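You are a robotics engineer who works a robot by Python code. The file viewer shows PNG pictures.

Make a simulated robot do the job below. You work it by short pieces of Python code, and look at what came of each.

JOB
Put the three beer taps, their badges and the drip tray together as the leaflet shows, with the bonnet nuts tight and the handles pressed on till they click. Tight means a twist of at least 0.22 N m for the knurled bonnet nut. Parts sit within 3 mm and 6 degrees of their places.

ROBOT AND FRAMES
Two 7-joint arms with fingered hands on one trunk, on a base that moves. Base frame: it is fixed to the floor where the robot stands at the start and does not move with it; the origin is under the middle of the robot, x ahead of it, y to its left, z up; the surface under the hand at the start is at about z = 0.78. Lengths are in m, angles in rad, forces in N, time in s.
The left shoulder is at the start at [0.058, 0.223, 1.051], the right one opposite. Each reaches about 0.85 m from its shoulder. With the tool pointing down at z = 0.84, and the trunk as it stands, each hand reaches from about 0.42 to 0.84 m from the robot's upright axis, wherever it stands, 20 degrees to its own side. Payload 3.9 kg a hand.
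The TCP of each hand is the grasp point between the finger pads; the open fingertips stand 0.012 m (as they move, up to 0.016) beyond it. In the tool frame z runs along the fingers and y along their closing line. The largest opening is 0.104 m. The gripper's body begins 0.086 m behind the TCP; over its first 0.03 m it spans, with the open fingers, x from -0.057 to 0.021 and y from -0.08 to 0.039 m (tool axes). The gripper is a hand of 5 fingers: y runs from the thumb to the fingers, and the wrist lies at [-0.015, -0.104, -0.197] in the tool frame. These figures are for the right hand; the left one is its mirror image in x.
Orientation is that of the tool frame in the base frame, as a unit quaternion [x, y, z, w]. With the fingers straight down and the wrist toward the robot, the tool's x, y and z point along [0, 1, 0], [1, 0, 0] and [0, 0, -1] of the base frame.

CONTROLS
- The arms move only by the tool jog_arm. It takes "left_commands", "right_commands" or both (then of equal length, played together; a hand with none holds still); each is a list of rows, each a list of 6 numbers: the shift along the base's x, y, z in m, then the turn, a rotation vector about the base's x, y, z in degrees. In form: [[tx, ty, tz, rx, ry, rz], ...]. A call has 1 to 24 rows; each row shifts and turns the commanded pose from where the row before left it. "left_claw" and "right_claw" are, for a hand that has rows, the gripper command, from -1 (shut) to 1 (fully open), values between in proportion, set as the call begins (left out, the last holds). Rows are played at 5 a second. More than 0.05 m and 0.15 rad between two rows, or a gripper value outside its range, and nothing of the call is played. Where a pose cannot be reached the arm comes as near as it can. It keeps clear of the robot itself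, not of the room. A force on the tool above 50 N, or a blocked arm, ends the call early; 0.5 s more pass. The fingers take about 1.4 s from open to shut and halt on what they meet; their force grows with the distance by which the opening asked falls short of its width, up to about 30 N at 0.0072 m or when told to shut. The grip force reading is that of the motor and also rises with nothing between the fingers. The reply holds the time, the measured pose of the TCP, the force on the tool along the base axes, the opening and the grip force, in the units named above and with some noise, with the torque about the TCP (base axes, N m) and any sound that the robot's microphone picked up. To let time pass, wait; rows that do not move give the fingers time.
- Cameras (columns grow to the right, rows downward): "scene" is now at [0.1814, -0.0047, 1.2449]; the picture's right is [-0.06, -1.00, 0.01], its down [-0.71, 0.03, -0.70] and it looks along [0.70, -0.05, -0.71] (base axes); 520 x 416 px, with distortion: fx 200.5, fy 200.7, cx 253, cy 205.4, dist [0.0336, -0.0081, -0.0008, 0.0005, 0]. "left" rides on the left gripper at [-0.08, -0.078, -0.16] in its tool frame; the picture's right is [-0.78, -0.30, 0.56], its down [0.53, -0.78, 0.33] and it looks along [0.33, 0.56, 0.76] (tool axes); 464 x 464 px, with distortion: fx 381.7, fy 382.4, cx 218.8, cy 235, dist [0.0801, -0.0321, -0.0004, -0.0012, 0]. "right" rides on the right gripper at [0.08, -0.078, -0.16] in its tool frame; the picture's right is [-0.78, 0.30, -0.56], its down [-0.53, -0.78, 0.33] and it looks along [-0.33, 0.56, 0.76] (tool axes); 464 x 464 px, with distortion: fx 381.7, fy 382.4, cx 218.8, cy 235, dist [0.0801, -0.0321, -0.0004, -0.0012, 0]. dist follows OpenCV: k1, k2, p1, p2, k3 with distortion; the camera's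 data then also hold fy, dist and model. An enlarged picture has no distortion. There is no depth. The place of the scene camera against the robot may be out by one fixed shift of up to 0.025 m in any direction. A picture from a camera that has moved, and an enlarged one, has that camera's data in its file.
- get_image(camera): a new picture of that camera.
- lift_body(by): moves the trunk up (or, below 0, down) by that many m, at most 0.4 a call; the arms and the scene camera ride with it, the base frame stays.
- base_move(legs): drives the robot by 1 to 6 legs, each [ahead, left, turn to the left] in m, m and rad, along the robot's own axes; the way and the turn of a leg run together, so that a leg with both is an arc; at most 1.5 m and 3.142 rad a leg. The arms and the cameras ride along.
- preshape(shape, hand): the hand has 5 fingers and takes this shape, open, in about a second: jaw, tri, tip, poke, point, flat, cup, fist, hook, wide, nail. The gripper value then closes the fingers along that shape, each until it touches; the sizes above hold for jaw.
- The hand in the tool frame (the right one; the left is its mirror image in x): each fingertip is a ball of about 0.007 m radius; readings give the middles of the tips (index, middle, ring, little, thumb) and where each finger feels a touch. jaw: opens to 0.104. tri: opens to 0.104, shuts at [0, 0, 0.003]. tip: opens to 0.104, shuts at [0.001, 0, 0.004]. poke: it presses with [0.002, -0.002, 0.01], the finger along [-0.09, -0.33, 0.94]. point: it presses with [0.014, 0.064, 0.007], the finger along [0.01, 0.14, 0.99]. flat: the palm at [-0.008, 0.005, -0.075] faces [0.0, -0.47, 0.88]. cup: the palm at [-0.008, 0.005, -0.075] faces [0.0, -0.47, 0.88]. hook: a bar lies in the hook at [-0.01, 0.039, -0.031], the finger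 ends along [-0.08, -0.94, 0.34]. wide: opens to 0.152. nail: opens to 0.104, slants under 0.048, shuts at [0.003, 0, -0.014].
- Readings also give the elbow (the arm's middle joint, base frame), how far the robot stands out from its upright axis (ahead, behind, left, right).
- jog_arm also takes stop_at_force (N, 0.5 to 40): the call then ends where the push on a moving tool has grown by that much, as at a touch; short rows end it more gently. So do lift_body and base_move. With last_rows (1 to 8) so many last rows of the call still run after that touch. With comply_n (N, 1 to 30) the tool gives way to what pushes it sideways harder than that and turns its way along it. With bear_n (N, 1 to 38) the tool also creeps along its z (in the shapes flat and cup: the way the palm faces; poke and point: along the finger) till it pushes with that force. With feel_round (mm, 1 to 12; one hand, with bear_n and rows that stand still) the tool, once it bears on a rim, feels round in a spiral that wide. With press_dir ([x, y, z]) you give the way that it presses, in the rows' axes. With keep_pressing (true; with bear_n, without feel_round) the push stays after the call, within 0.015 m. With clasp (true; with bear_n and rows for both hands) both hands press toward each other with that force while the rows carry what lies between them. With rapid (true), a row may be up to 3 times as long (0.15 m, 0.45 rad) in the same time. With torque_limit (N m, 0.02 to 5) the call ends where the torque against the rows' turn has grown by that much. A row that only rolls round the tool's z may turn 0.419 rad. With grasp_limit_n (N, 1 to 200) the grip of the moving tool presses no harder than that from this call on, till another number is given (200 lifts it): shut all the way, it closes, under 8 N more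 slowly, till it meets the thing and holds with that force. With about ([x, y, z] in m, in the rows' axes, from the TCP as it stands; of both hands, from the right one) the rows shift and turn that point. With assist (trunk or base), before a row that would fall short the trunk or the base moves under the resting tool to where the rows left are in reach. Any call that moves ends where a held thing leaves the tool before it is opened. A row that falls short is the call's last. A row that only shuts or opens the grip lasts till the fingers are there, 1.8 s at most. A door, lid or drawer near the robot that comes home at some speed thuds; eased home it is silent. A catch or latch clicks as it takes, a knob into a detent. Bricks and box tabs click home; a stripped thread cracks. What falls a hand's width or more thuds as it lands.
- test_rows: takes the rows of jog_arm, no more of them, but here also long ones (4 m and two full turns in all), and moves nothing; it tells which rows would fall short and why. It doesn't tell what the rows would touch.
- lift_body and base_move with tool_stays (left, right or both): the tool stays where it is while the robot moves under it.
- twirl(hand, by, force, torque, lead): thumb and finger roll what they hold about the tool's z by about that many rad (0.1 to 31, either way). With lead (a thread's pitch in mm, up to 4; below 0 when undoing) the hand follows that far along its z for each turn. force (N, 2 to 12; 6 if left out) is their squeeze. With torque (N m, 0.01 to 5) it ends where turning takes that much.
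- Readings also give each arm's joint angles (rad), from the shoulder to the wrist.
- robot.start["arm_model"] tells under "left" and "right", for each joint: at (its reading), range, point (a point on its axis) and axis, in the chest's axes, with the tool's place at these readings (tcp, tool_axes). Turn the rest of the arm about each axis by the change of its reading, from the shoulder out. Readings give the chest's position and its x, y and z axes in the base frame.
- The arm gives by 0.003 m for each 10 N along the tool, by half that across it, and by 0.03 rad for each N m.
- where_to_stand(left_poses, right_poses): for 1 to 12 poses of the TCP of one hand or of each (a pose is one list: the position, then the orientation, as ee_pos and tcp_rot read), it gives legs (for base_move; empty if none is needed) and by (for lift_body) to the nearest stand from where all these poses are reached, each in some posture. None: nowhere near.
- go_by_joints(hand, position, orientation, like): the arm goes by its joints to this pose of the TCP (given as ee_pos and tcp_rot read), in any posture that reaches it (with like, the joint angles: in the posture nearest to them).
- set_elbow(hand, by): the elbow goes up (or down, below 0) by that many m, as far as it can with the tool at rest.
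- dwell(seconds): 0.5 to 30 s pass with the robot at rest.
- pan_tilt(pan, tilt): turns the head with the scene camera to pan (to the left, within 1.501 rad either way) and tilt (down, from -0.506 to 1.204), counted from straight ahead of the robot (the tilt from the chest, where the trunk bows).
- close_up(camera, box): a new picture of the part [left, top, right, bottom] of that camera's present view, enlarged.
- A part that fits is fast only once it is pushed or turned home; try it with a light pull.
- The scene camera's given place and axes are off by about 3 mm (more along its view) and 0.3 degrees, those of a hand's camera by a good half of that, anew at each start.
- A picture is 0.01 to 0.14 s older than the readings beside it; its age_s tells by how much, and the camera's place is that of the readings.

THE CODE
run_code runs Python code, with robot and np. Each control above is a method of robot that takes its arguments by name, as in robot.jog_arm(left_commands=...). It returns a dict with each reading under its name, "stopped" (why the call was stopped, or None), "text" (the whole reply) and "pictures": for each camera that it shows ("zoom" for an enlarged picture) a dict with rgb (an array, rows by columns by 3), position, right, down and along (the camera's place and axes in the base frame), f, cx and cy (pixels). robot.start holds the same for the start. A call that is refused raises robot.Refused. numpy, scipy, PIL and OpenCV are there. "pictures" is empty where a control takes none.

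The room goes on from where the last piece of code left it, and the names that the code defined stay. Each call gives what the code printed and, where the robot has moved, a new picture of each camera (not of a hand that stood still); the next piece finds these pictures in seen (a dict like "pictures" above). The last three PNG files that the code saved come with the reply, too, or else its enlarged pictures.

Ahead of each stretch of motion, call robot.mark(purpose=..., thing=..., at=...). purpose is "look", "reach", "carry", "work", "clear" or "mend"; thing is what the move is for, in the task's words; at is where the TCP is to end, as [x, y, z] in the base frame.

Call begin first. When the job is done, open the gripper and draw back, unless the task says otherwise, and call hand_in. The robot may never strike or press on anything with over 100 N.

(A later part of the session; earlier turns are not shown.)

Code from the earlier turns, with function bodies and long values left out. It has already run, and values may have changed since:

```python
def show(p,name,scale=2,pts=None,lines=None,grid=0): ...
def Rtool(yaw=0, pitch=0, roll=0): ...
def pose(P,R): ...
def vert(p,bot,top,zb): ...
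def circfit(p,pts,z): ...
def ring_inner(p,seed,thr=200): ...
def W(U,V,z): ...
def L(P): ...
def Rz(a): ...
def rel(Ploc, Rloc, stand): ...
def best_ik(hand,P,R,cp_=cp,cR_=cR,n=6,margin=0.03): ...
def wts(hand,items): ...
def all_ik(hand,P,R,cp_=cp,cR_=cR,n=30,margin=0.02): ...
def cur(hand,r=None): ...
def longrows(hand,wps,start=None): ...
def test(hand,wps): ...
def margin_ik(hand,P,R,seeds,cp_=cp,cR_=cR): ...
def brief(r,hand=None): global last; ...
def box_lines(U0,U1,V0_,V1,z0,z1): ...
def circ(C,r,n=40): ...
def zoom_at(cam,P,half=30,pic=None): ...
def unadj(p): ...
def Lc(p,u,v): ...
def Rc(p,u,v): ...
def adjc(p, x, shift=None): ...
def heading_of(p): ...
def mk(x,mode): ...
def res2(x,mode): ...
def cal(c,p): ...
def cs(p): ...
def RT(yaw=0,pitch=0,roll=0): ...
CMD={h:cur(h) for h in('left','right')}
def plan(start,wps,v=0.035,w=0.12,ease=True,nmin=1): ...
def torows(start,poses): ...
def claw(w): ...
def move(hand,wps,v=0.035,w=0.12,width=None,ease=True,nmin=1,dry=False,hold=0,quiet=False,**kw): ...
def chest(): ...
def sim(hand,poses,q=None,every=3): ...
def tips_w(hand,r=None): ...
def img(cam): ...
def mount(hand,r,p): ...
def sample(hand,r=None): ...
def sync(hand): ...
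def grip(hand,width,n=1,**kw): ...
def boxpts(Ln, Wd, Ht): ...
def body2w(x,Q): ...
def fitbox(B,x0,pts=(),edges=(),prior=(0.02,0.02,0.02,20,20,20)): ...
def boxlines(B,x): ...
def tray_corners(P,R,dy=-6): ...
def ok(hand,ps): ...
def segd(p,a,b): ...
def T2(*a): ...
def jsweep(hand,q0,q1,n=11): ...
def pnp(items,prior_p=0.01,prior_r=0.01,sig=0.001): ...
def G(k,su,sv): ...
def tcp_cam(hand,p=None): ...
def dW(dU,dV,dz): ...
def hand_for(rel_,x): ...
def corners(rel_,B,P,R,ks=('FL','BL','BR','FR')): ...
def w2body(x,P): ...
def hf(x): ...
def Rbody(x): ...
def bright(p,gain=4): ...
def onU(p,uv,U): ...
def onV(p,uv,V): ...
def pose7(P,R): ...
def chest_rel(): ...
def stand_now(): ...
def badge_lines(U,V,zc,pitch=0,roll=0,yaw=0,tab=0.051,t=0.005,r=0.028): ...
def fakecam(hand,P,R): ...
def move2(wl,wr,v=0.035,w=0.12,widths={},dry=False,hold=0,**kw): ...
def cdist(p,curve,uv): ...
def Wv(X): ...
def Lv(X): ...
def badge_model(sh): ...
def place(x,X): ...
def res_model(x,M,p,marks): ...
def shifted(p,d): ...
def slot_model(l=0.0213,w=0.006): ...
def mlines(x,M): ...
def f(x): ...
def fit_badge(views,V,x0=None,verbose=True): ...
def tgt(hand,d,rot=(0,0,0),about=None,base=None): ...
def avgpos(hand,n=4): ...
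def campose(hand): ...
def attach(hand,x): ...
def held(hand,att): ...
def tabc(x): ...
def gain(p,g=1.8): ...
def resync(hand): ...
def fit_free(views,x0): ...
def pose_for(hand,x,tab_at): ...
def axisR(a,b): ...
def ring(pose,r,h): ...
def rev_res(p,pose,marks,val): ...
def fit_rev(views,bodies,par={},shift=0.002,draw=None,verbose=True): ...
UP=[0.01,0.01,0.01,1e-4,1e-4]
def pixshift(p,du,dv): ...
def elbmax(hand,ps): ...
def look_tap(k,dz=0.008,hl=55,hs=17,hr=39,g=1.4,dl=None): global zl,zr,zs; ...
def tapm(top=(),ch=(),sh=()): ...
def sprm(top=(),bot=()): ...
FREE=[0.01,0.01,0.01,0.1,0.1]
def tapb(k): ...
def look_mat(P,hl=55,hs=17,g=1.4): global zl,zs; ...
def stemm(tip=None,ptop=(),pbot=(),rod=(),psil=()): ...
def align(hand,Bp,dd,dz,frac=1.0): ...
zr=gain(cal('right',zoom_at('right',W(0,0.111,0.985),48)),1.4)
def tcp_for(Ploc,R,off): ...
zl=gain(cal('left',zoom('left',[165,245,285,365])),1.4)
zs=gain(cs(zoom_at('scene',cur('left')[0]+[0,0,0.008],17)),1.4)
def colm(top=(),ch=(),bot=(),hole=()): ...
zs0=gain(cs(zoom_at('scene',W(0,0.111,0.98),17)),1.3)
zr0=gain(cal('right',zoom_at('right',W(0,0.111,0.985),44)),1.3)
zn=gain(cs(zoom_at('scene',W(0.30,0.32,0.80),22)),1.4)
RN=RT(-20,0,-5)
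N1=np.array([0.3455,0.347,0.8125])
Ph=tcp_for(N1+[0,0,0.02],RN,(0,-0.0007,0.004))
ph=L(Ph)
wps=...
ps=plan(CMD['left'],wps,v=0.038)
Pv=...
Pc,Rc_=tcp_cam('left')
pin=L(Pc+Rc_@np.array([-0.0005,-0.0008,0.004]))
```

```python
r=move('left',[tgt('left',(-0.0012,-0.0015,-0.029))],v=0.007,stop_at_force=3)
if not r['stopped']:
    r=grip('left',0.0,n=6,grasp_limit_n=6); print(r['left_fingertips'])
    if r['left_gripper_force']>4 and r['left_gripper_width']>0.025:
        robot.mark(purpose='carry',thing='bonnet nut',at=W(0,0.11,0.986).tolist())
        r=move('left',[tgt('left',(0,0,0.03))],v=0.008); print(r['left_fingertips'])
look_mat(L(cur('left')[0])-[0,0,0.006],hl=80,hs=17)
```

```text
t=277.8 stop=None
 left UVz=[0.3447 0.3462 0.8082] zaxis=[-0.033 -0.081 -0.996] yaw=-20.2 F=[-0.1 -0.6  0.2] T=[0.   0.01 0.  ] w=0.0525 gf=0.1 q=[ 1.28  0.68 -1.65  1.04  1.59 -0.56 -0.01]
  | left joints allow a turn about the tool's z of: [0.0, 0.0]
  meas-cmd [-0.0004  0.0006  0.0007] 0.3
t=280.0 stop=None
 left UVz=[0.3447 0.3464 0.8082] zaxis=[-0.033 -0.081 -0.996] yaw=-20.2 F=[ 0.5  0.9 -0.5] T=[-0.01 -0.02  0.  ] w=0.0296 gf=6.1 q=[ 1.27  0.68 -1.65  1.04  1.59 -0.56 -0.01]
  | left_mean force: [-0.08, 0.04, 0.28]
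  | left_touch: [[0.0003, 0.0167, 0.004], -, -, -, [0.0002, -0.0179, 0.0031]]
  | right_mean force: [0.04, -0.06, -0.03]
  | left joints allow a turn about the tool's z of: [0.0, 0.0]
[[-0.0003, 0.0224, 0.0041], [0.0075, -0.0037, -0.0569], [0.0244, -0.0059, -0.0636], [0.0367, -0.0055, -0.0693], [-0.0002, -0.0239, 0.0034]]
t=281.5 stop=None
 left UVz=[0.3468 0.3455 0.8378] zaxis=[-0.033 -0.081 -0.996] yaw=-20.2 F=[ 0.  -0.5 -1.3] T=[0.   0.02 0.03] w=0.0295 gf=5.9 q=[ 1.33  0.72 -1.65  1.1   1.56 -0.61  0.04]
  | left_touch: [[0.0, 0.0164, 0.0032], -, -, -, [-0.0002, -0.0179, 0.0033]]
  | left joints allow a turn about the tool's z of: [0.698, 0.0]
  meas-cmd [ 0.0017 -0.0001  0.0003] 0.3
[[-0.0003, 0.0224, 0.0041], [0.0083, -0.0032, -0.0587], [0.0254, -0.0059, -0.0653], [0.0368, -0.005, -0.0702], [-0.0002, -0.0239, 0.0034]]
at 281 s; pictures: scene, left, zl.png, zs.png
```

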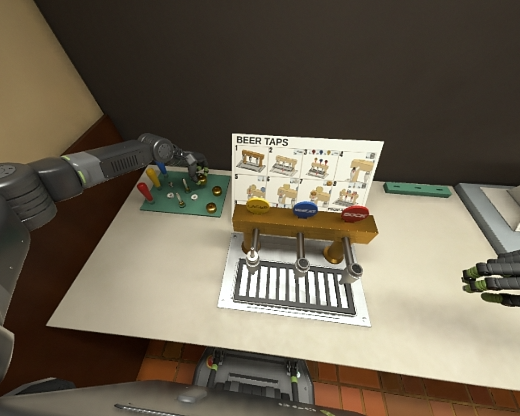

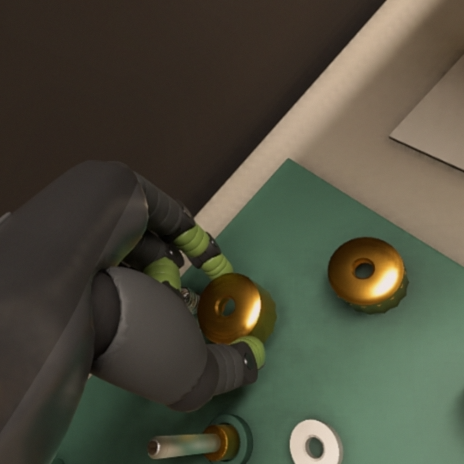

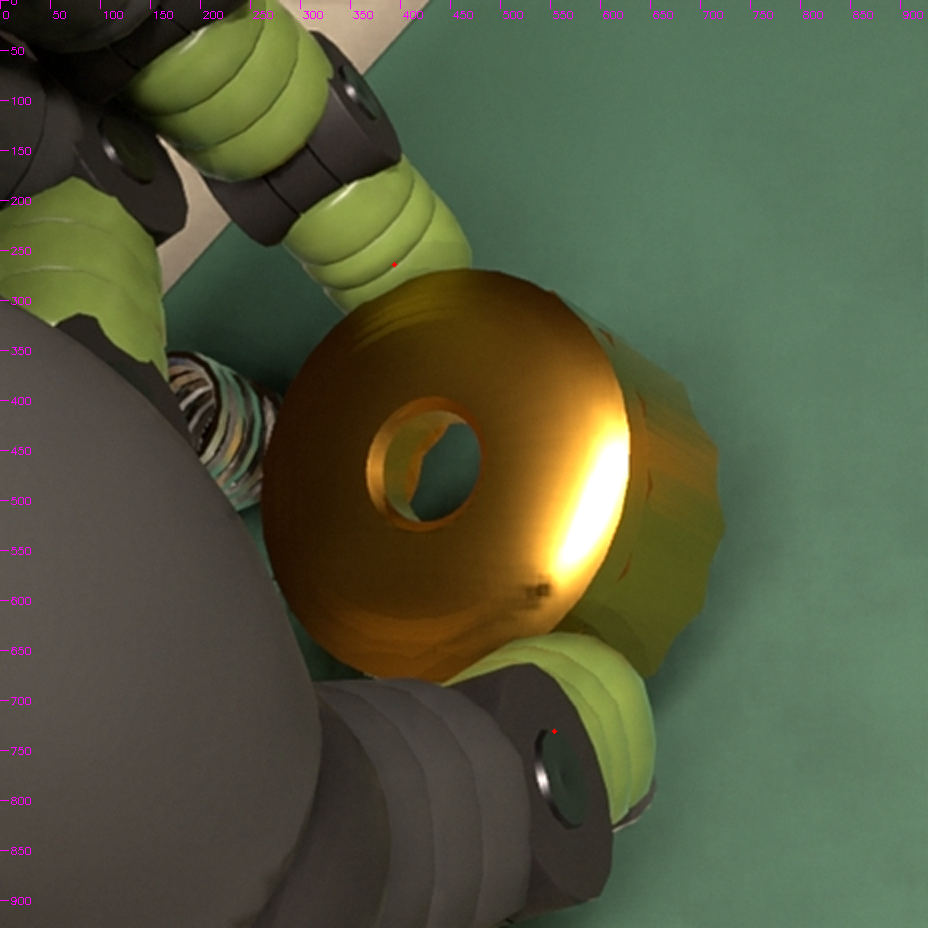

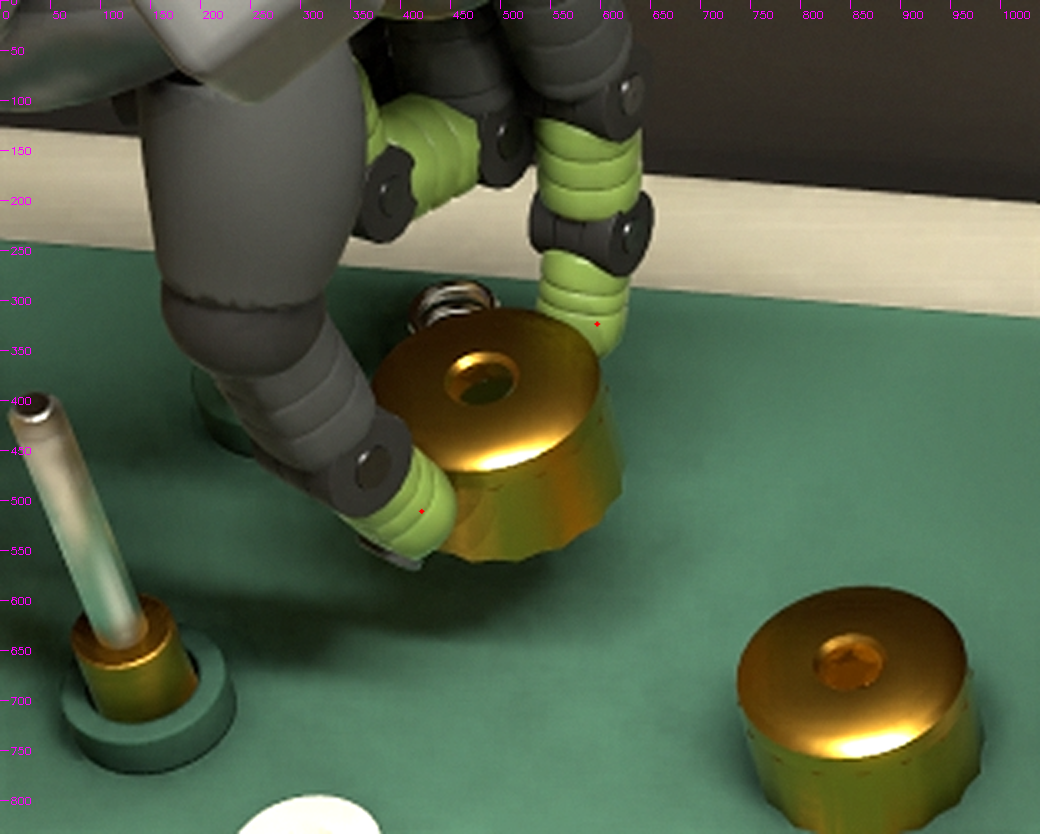

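```python
RN2=RT(-70,0,-5)
Pg=tcp_for(np.array([-0.0016,0.1100,1.0195+0.0148]),RN2,(-0.0003,-0.0008,0.004)); pg=L(Pg); print(pg)
wps=[(W(0.335,0.338,0.885),RN),(W(0.25,0.29,0.98),RT(-36,0,-5)),(W(0.14,0.22,1.05),RT(-53,0,-5)),(W(0.04,0.14,1.064),RT(-66,0,-5)),(W(pg[0]+0.002,pg[1]+0.002,pg[2]+0.013),RN2),(Pg,RN2)]
ps=plan(CMD['left'],wps,v=0.033); print(len(ps))
if elbmax('left',ps)<0.605 and ok('left',ps):
    r=move('left',wps,v=0.033,hold=1); print(L(r['left_elbow']),r['left_fingertips'])
    look_tap('L',dz=0.035,hl=80,hs=19,hr=48,dl=0.04)
```

```text
[-0.0007  0.1095  1.0383]
18
elbow V max 0.571 (worst posture 0.571)
t=286.2 stop=None
 left UVz=[0.0004 0.1071 1.0387] zaxis=[-0.083 -0.033 -0.996] yaw=-70.1 F=[ 0.4  0.4 -1. ] T=[ 0.01 -0.    0.01] w=0.0300 gf=6.0 q=[ 1.72  0.77 -1.57  2.37  1.51 -0.94  0.47]
  | left_touch: [[-0.0011, 0.0173, 0.0039], -, -, -, [-0.001, -0.0174, 0.0032]]
  | left joints allow a turn about the tool's z of: [3.665, -3.142]
  meas-cmd [ 0.0011 -0.0024  0.0004] 0.22
[-0.0151  0.5228  1.2298] [[-0.0003, 0.0224, 0.0041], [0.0083, -0.0032, -0.0587], [0.025, -0.0039, -0.0664], [0.0371, -0.0053, -0.0706], [-0.001, -0.0237, 0.0027]]
at 286 s; pictures: scene, left, zl.png, zs.png, zr.png
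```

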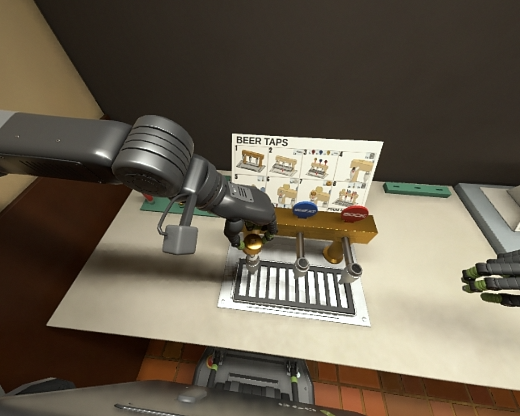

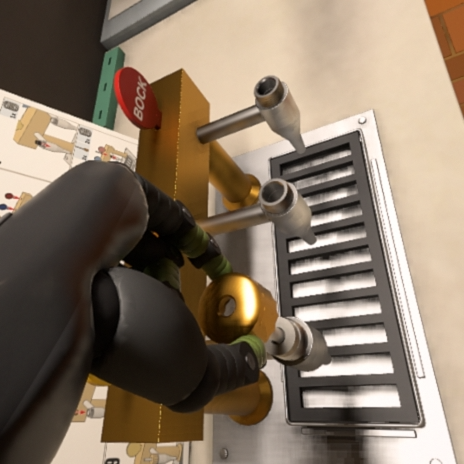

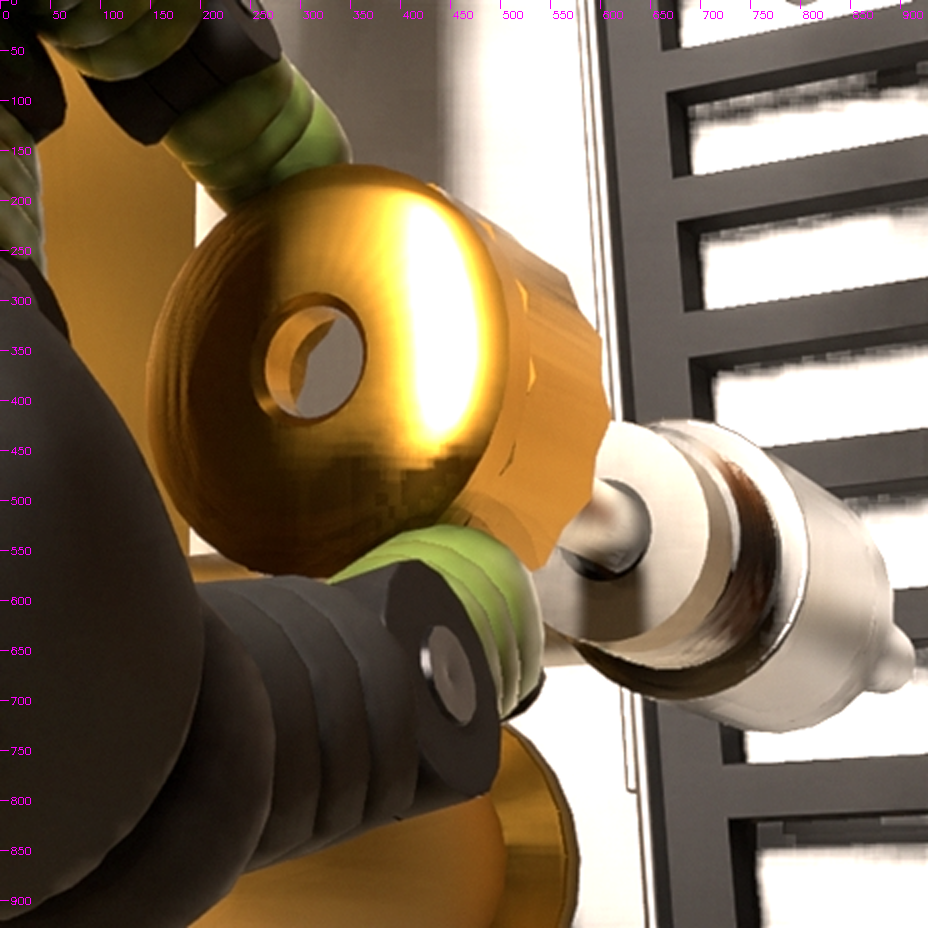

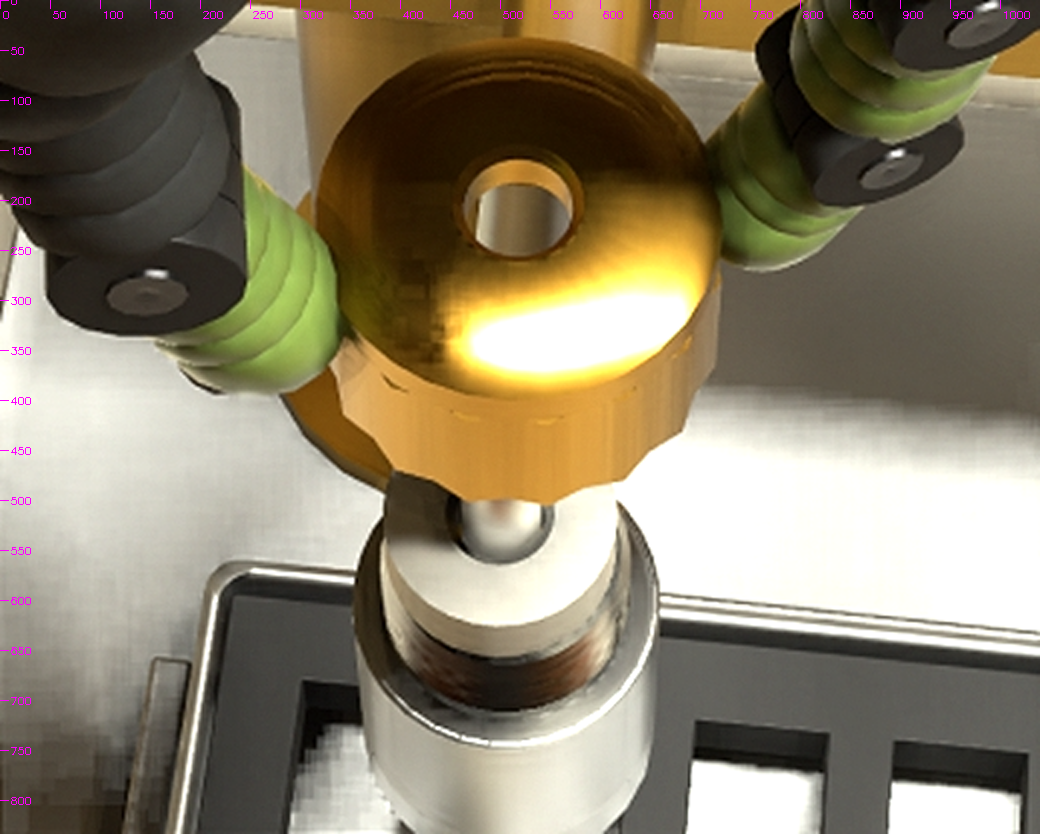

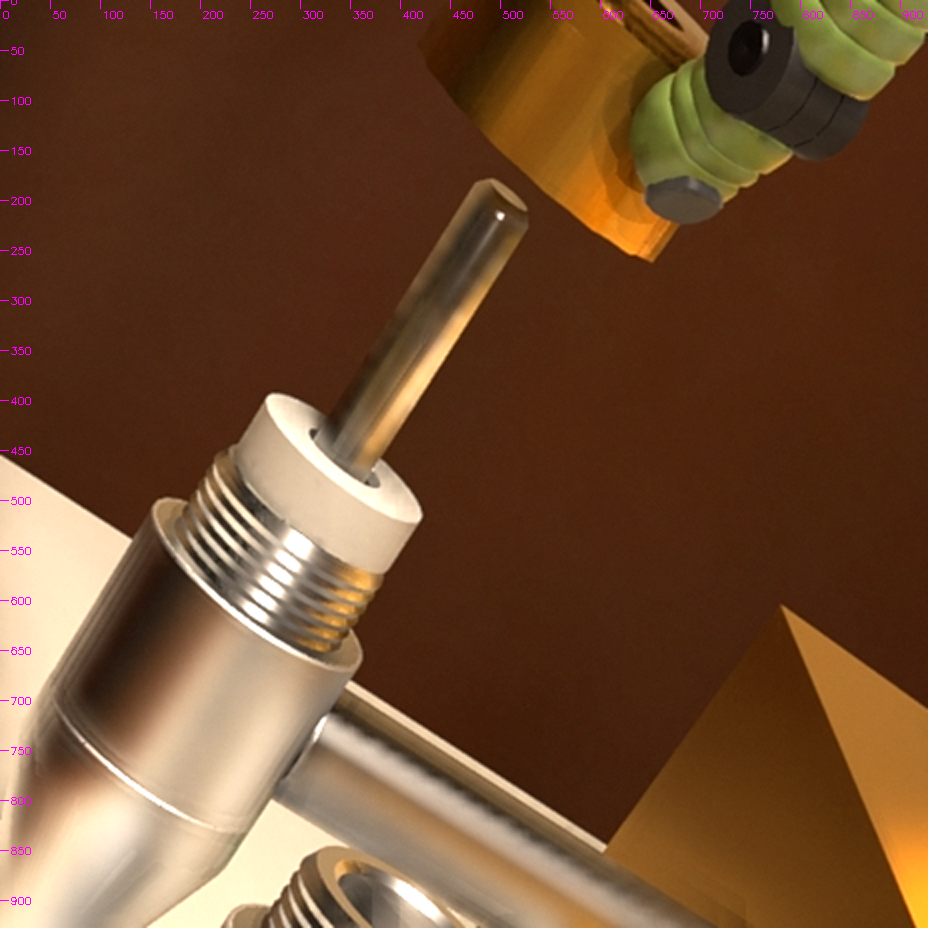

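```python
def nutm(rim=(),hole=(),bot=(),sil=()):
    m=[]
    if rim: m.append(('c',0.0178,0.020,list(rim)))
    if hole: m.append(('c',0.0057,0.0221,list(hole)))
    if bot: m.append(('c',0.0182,0,list(bot)))
    if sil: m.append(('s',0.018,list(sil)))
    return m
V_=[(zl,{'n':nutm([(147,385),(170,280),(230,210),(300,172),(365,164),(430,185),(490,255),(509,340),(495,440),(450,505),(270,572),(200,530),(160,465)],[(253,375),(320,292),(368,350),(305,427)],[(567,275),(600,337),(611,418),(591,502)]),
         'c':colm([(712,525),(690,460),(640,425),(670,615),(605,642)]),'s':stemm(rod=[(605,480),(570,550)]),'t':tapm(sh=[(809,550),(780,465),(700,420),(770,655),(680,699)])}),
    (zs,{'n':nutm([(316,220),(350,120),(430,58),(530,39),(620,62),(690,125),(722,220),(690,320),(620,380),(520,398),(420,380),(355,330)],[(454,210),(520,148),(583,205),(520,268)],[(343,412),(395,470),(467,500),(548,505),(622,480),(683,432),(717,365)]),
         'c':colm([(385,520),(420,595),(502,627),(585,590),(618,515)]),'s':stemm(rod=[(460,505),(543,505)]),'t':tapm(sh=[(355,590),(507,748),(660,595)])}),
    (zr,{'n':nutm(bot=[(420,45),(428,68),(480,130),(540,190),(595,232),(650,262)]),'c':colm([(268,398),(278,393),(380,455),(422,515)]),'s':stemm((508,196),rod=[(465,195),(335,410),(522,237),(385,447)]),'t':tapm(sh=[(152,512),(168,498),(362,655),(345,672)])})]
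B,Pv,S=fit_rev(V_,{'n':([0,0.11,1.02,0,0],FREE),'c':([0,0.11,0.968,0,0],UP),'s':([0,0.111,0.945,0,0],[.01,.01,.01,.01,.01]),'t':tapb('L')},draw=[0,1,2])
rodtop=B['s'][:3]+axisR(*B['s'][3:])[:,2]*0.07; d=B['n'][:3]-rodtop; print('offset to rod tip mm',d*1000,'to neck',(B['n'][:3]-B['t'][:3])*1000,'collar',(B['c'][:3]-B['t'][:3])*1000)
```

```text
n [-0.002   0.1074  1.0207] lean deg [1.4 0.4]
c [-0.0012  0.1098  0.9673] lean deg [ 0. -0.]
s [-0.0019  0.1096  0.9439] lean deg [-0.1  0.1]
t [-0.0021  0.1093  0.9669] lean deg [ 0. -0.]
{} shifts [-0.0025 -0.0031  0.0006 -0.0008  0.0023  0.0025] rms 1.74
offset to rod tip mm [-0.0045 -2.2715  6.8764] to neck [ 0.0711 -1.8466 53.8062] collar [0.9289 0.5403 0.3841]
at 286 s; pictures: f0.png, f1.png, f2.png
```

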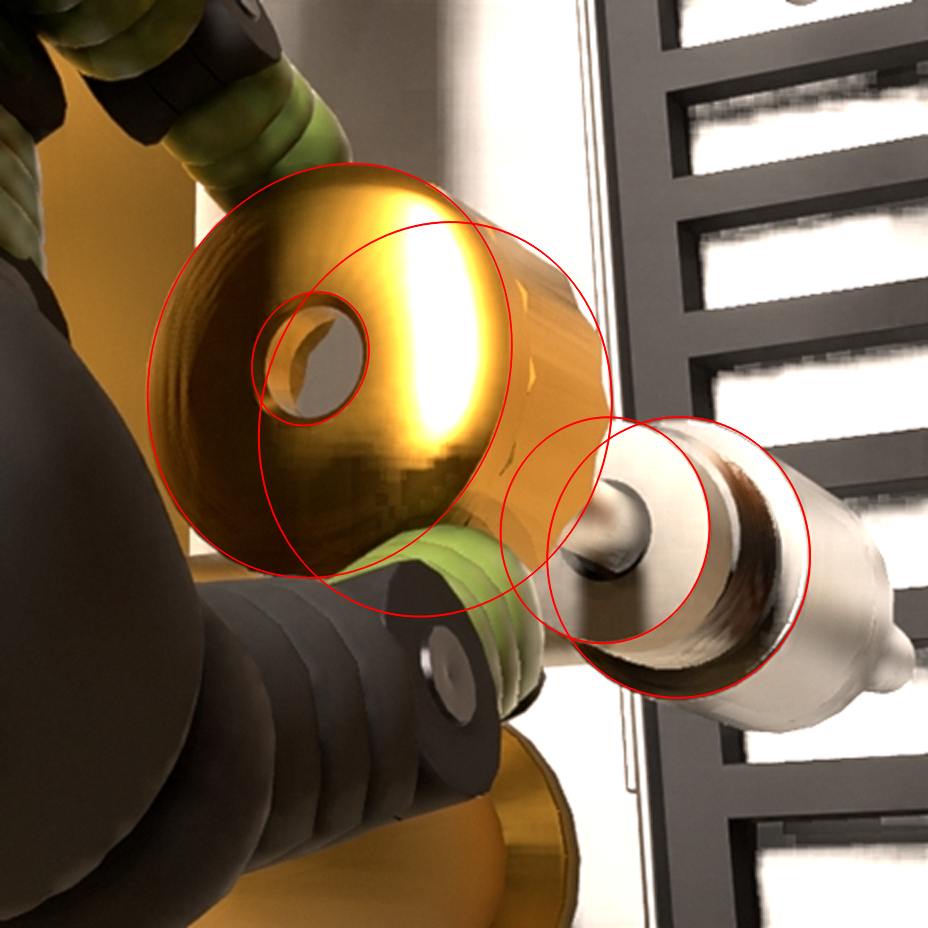

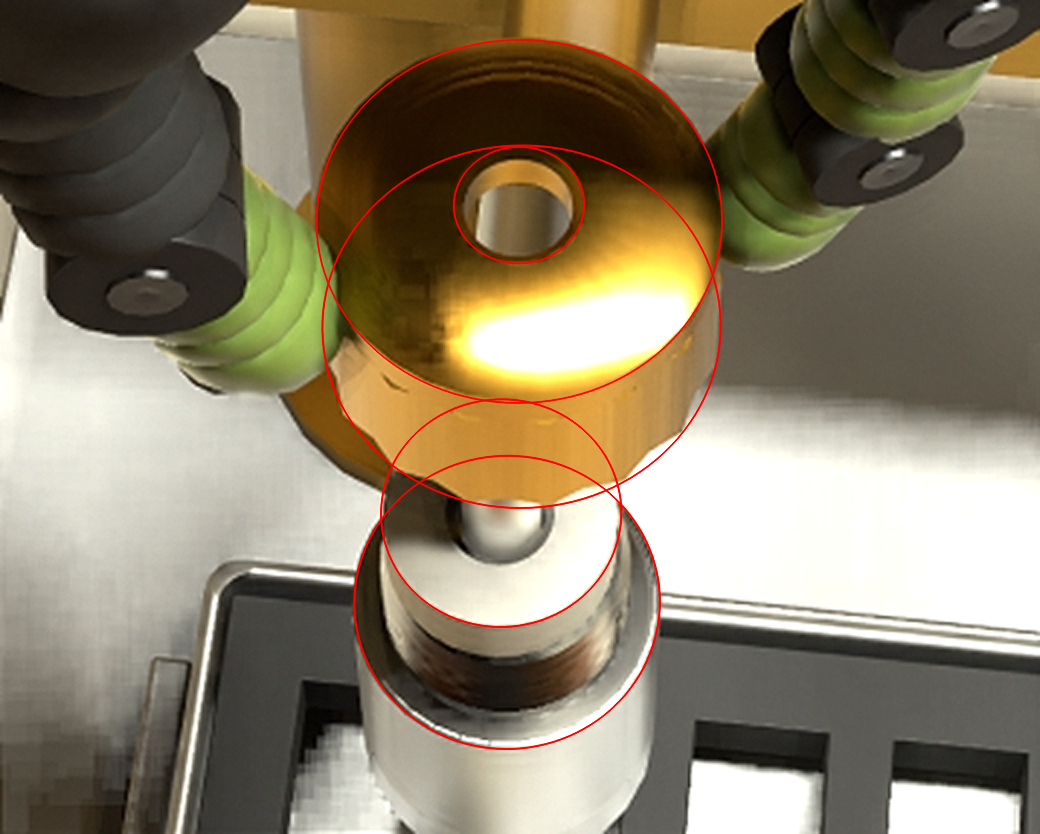

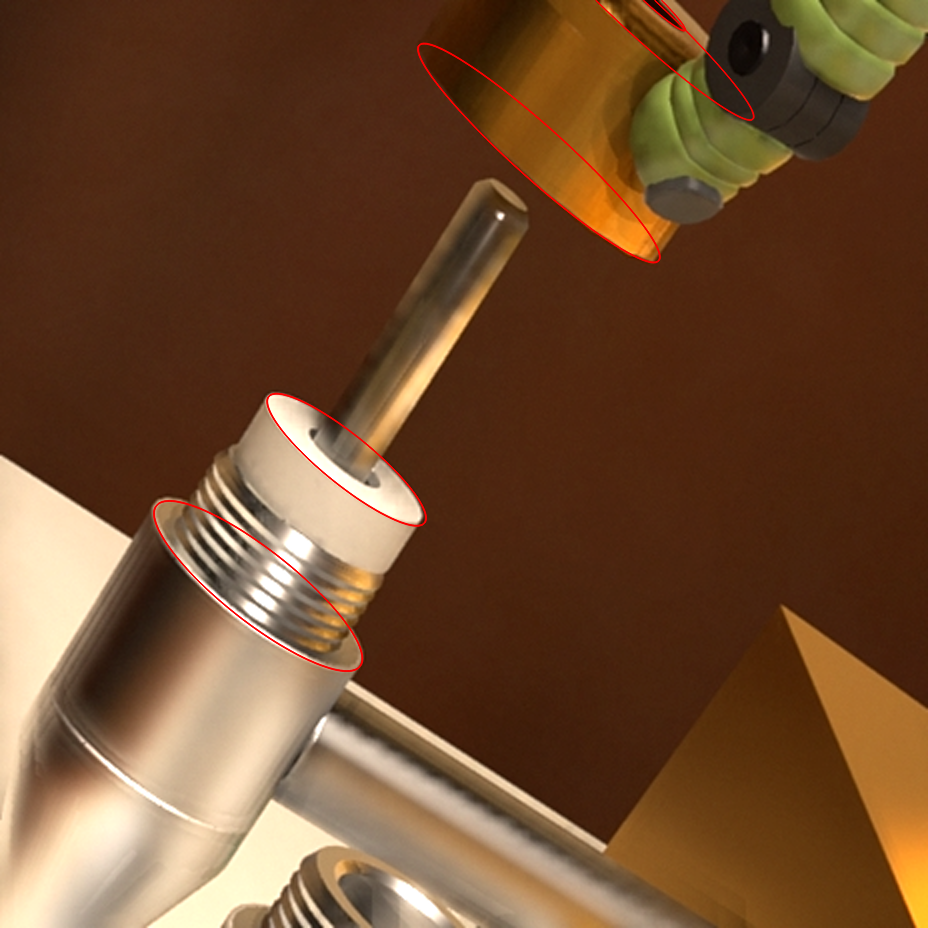

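```python
z0_=avgpos('left',1)
p1=align('left',B['n'],(-0.0003,-0.0022),-0.008); p2=(p1[0]+[0,0,-0.054],p1[1])
r=move('left',[p1],v=0.004,w=0.02,ease=False,quiet=True)
r=move('left',[p2],v=0.004,stop_at_force=3)
print((avgpos('left',1)-z0_)*1000,r['left_fingertips'])
look_tap('L',dz=0.022,hl=80,hs=19,hr=48,dl=0.022)
```

```text
t=290.7 stop=stopped in row 15 (left hand): the force on the tool changed by as much as was asked; the commanded pose now lies on the row's line, as far along as the tool got
 left UVz=[-0.0011  0.1105  0.983 ] zaxis=[-0.064 -0.027 -0.998] yaw=-70.1 F=[-0.4 -2.8 -1.6] T=[-0.04 -0.05  0.01] w=0.0287 gf=6.1 q=[ 1.59  0.78 -1.67  2.39  1.26 -0.88  0.51]
  | left_touch: [[-0.0002, 0.0188, 0.0037], -, -, -, [0.0, -0.0169, 0.0025]]
  | left joints allow a turn about the tool's z of: [3.665, -0.524]
  | stopped in row 15 (left hand): the force on the tool changed by as much as was asked; the commanded pose now lies on the row's line, as far along as the tool got
  meas-cmd [0. 0. 0.] 0.0
[ -0.9946   3.4635 -54.9661] [[0.0001, 0.0227, 0.004], [0.0083, -0.0032, -0.0587], [0.025, -0.0039, -0.0664], [0.0371, -0.0053, -0.0706], [-0.002, -0.0238, 0.0031]]
at 291 s; pictures: scene, left, zl.png, zs.png, zr.png
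```

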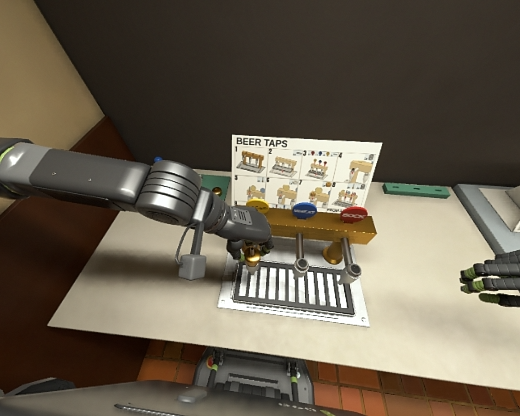

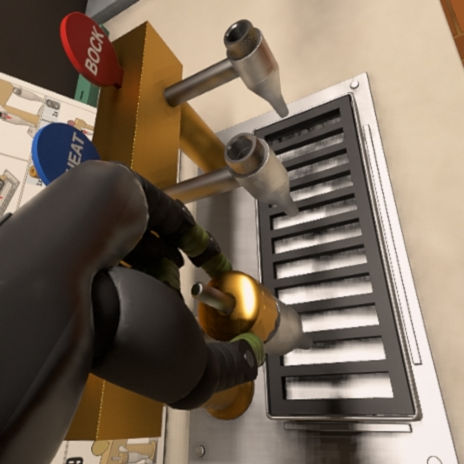

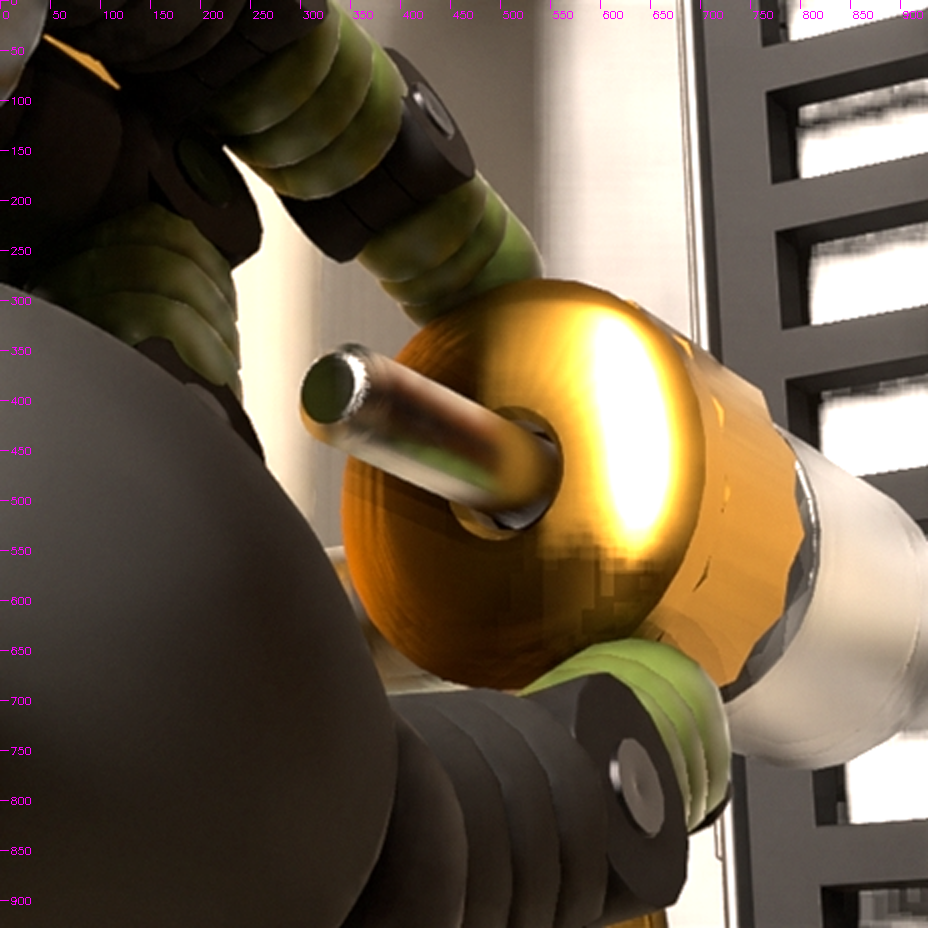

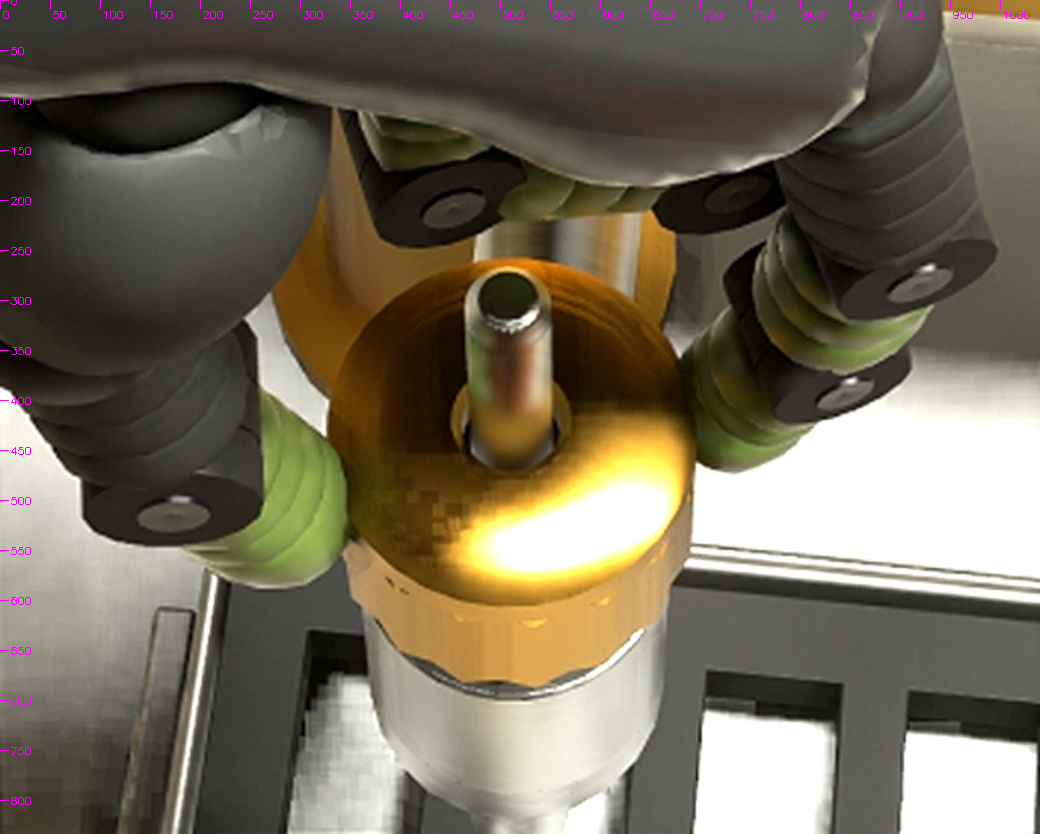

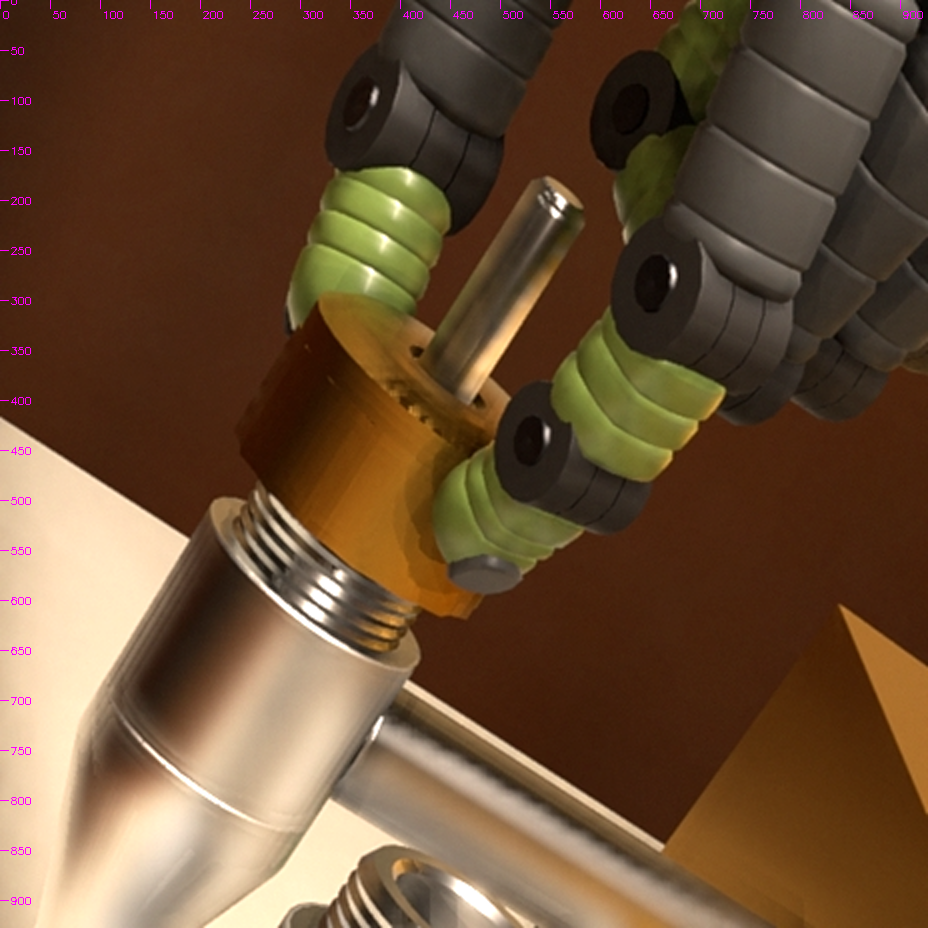

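```python
V_=[(zl,{'n':nutm([(343,505),(365,405),(425,325),(495,287),(560,279),(625,298),(685,365),(705,455),(690,555),(645,620),(470,687),(400,648),(357,580)],[(450,495),(515,407),(564,465),(500,542)],[(762,392),(797,455),(803,535),(785,615)]),
         's':stemm((328,388),rod=[(400,365),(490,408),(380,470),(450,502)]),'t':tapm(sh=[(819,530),(805,465),(795,630),(745,690)])}),
    (zs,{'n':nutm([(328,430),(355,345),(430,277),(520,258),(605,280),(670,340),(696,440),(665,535),(600,590),(515,606),(425,587),(360,530)],[(452,425),(571,420),(512,478)],[(352,600),(400,655),(463,680),(538,688),(605,665),(660,620),(692,555)]),
         's':stemm((508,296),rod=[(466,330),(468,400),(552,330),(553,400)]),'t':tapm(sh=[(520,700),(430,675),(620,660)])}),
    (zr,{'n':nutm([(320,297),(335,340),(390,400),(450,445)],(),[(238,432),(243,455),(290,515),(350,570),(410,603),(467,618)]),'s':stemm((564,194),rod=[(520,195),(437,330),(580,235),(485,392)]),'t':tapm(sh=[(210,512),(226,498),(420,655),(403,672),(300,618)])})]
B,Pv,S=fit_rev(V_,{'n':([0,0.11,0.967,0,0],FREE),'s':([0,0.111,0.945,0,0],[.01,.01,.01,.02,.02]),'t':tapb('L')},draw=[2])
print('nut to neck',(B['n'][:3]-B['t'][:3])*1000)
Pc,Rc_=tcp_cam('left'); print('nut centre in tool',Rc_.T@(W(*(B['n'][:3]+[0,0,0.0145]))-Pc))
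```

```text
n [-0.0025  0.11    0.9658] lean deg [-0.1  0. ]
s [-0.0024  0.1101  0.9451] lean deg [-0.2  0. ]
t [-0.0023  0.1099  0.9677] lean deg [ 0. -0.]
{} shifts [-0.0016 -0.002  -0.0018 -0.002  -0.0003  0.0042] rms 1.59
nut to neck [-0.1917  0.088  -1.8602]
nut centre in tool [-0.0014  0.001   0.0037]
at 291 s; pictures: f2.png
```

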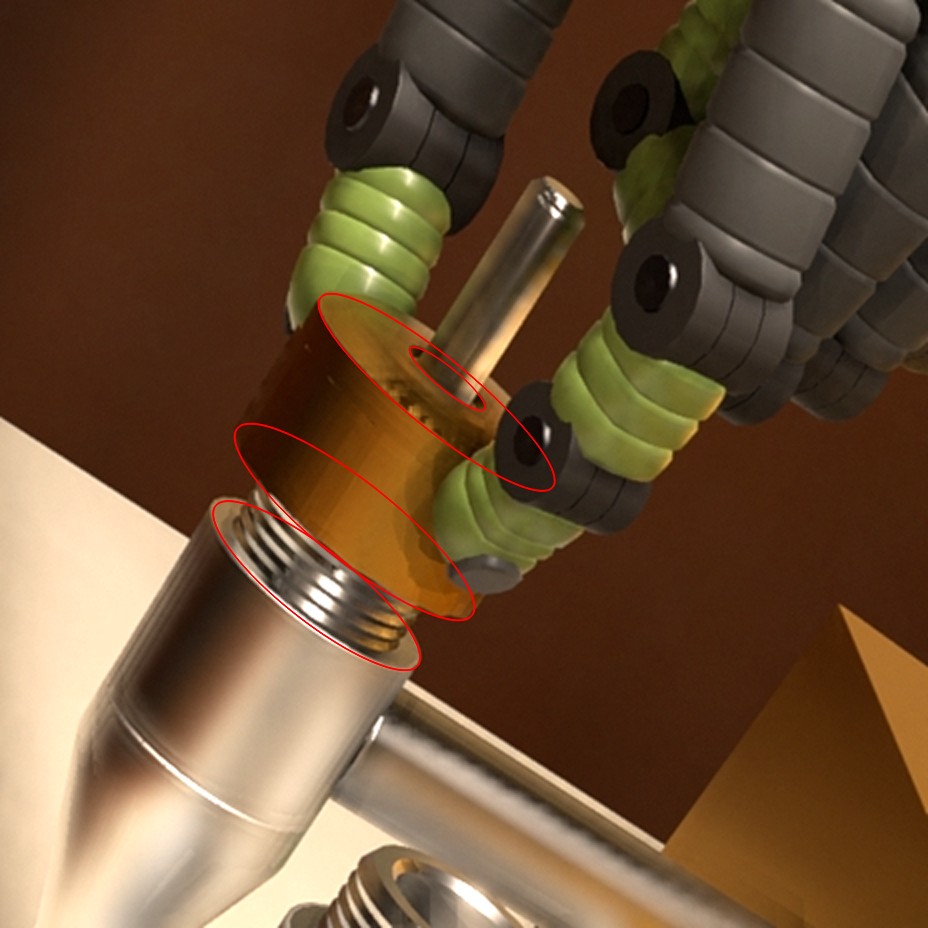

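```python
robot.mark(purpose='work',thing='bonnet nut',at=W(0,0.11,0.975).tolist())
r=move('left',[tgt('left',(-0.0001,-0.0013,-0.001))],ease=False,hold=2)
zr_a=zr
r=brief(robot.twirl(hand='left',by=6.3,force=8,torque=0.3,lead=2),'left'); resync('left'); print(r['left_fingertips'])
look_tap('L',dz=0.022,hl=80,hs=19,hr=48,dl=0.022)
```

```text
t=291.4 stop=None
 left UVz=[-0.0011  0.1103  0.9827] zaxis=[-0.063 -0.027 -0.998] yaw=-70.0 F=[-0.8 -1.6  0.4] T=[-0.   -0.02  0.03] w=0.0287 gf=6.0 q=[ 1.59  0.78 -1.67  2.39  1.26 -0.89  0.51]
  | left_mean force: [-0.73, -1.37, 0.18]
  | left_touch: [[0.0005, 0.0184, 0.0043], -, -, -, [-0.0005, -0.0162, 0.0035]]
  | right_mean force: [-0.42, -0.1, 0.12]
  | left joints allow a turn about the tool's z of: [3.665, -0.524]
  meas-cmd [0.0001 0.0011 0.0007] 0.11
t=313.9 stop=None
 left UVz=[-0.0017  0.1103  0.9815] zaxis=[-0.06  -0.024 -0.998] yaw=-70.0 F=[ 0.3 -0.  -0.7] T=[-0.   -0.01 -0.01] w=0.0398 gf=0.0 q=[ 1.59  0.77 -1.67  2.39  1.25 -0.88  0.51]
  | fingers rolled: 6.283
  | strokes: 11
[[0.0003, 0.0282, 0.0046], [0.0083, -0.0031, -0.0507], [0.0247, -0.0067, -0.0602], [0.0369, -0.0071, -0.066], [-0.0021, -0.0276, 0.0029]]
at 314 s; pictures: scene, left, zl.png, zs.png, zr.png
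```

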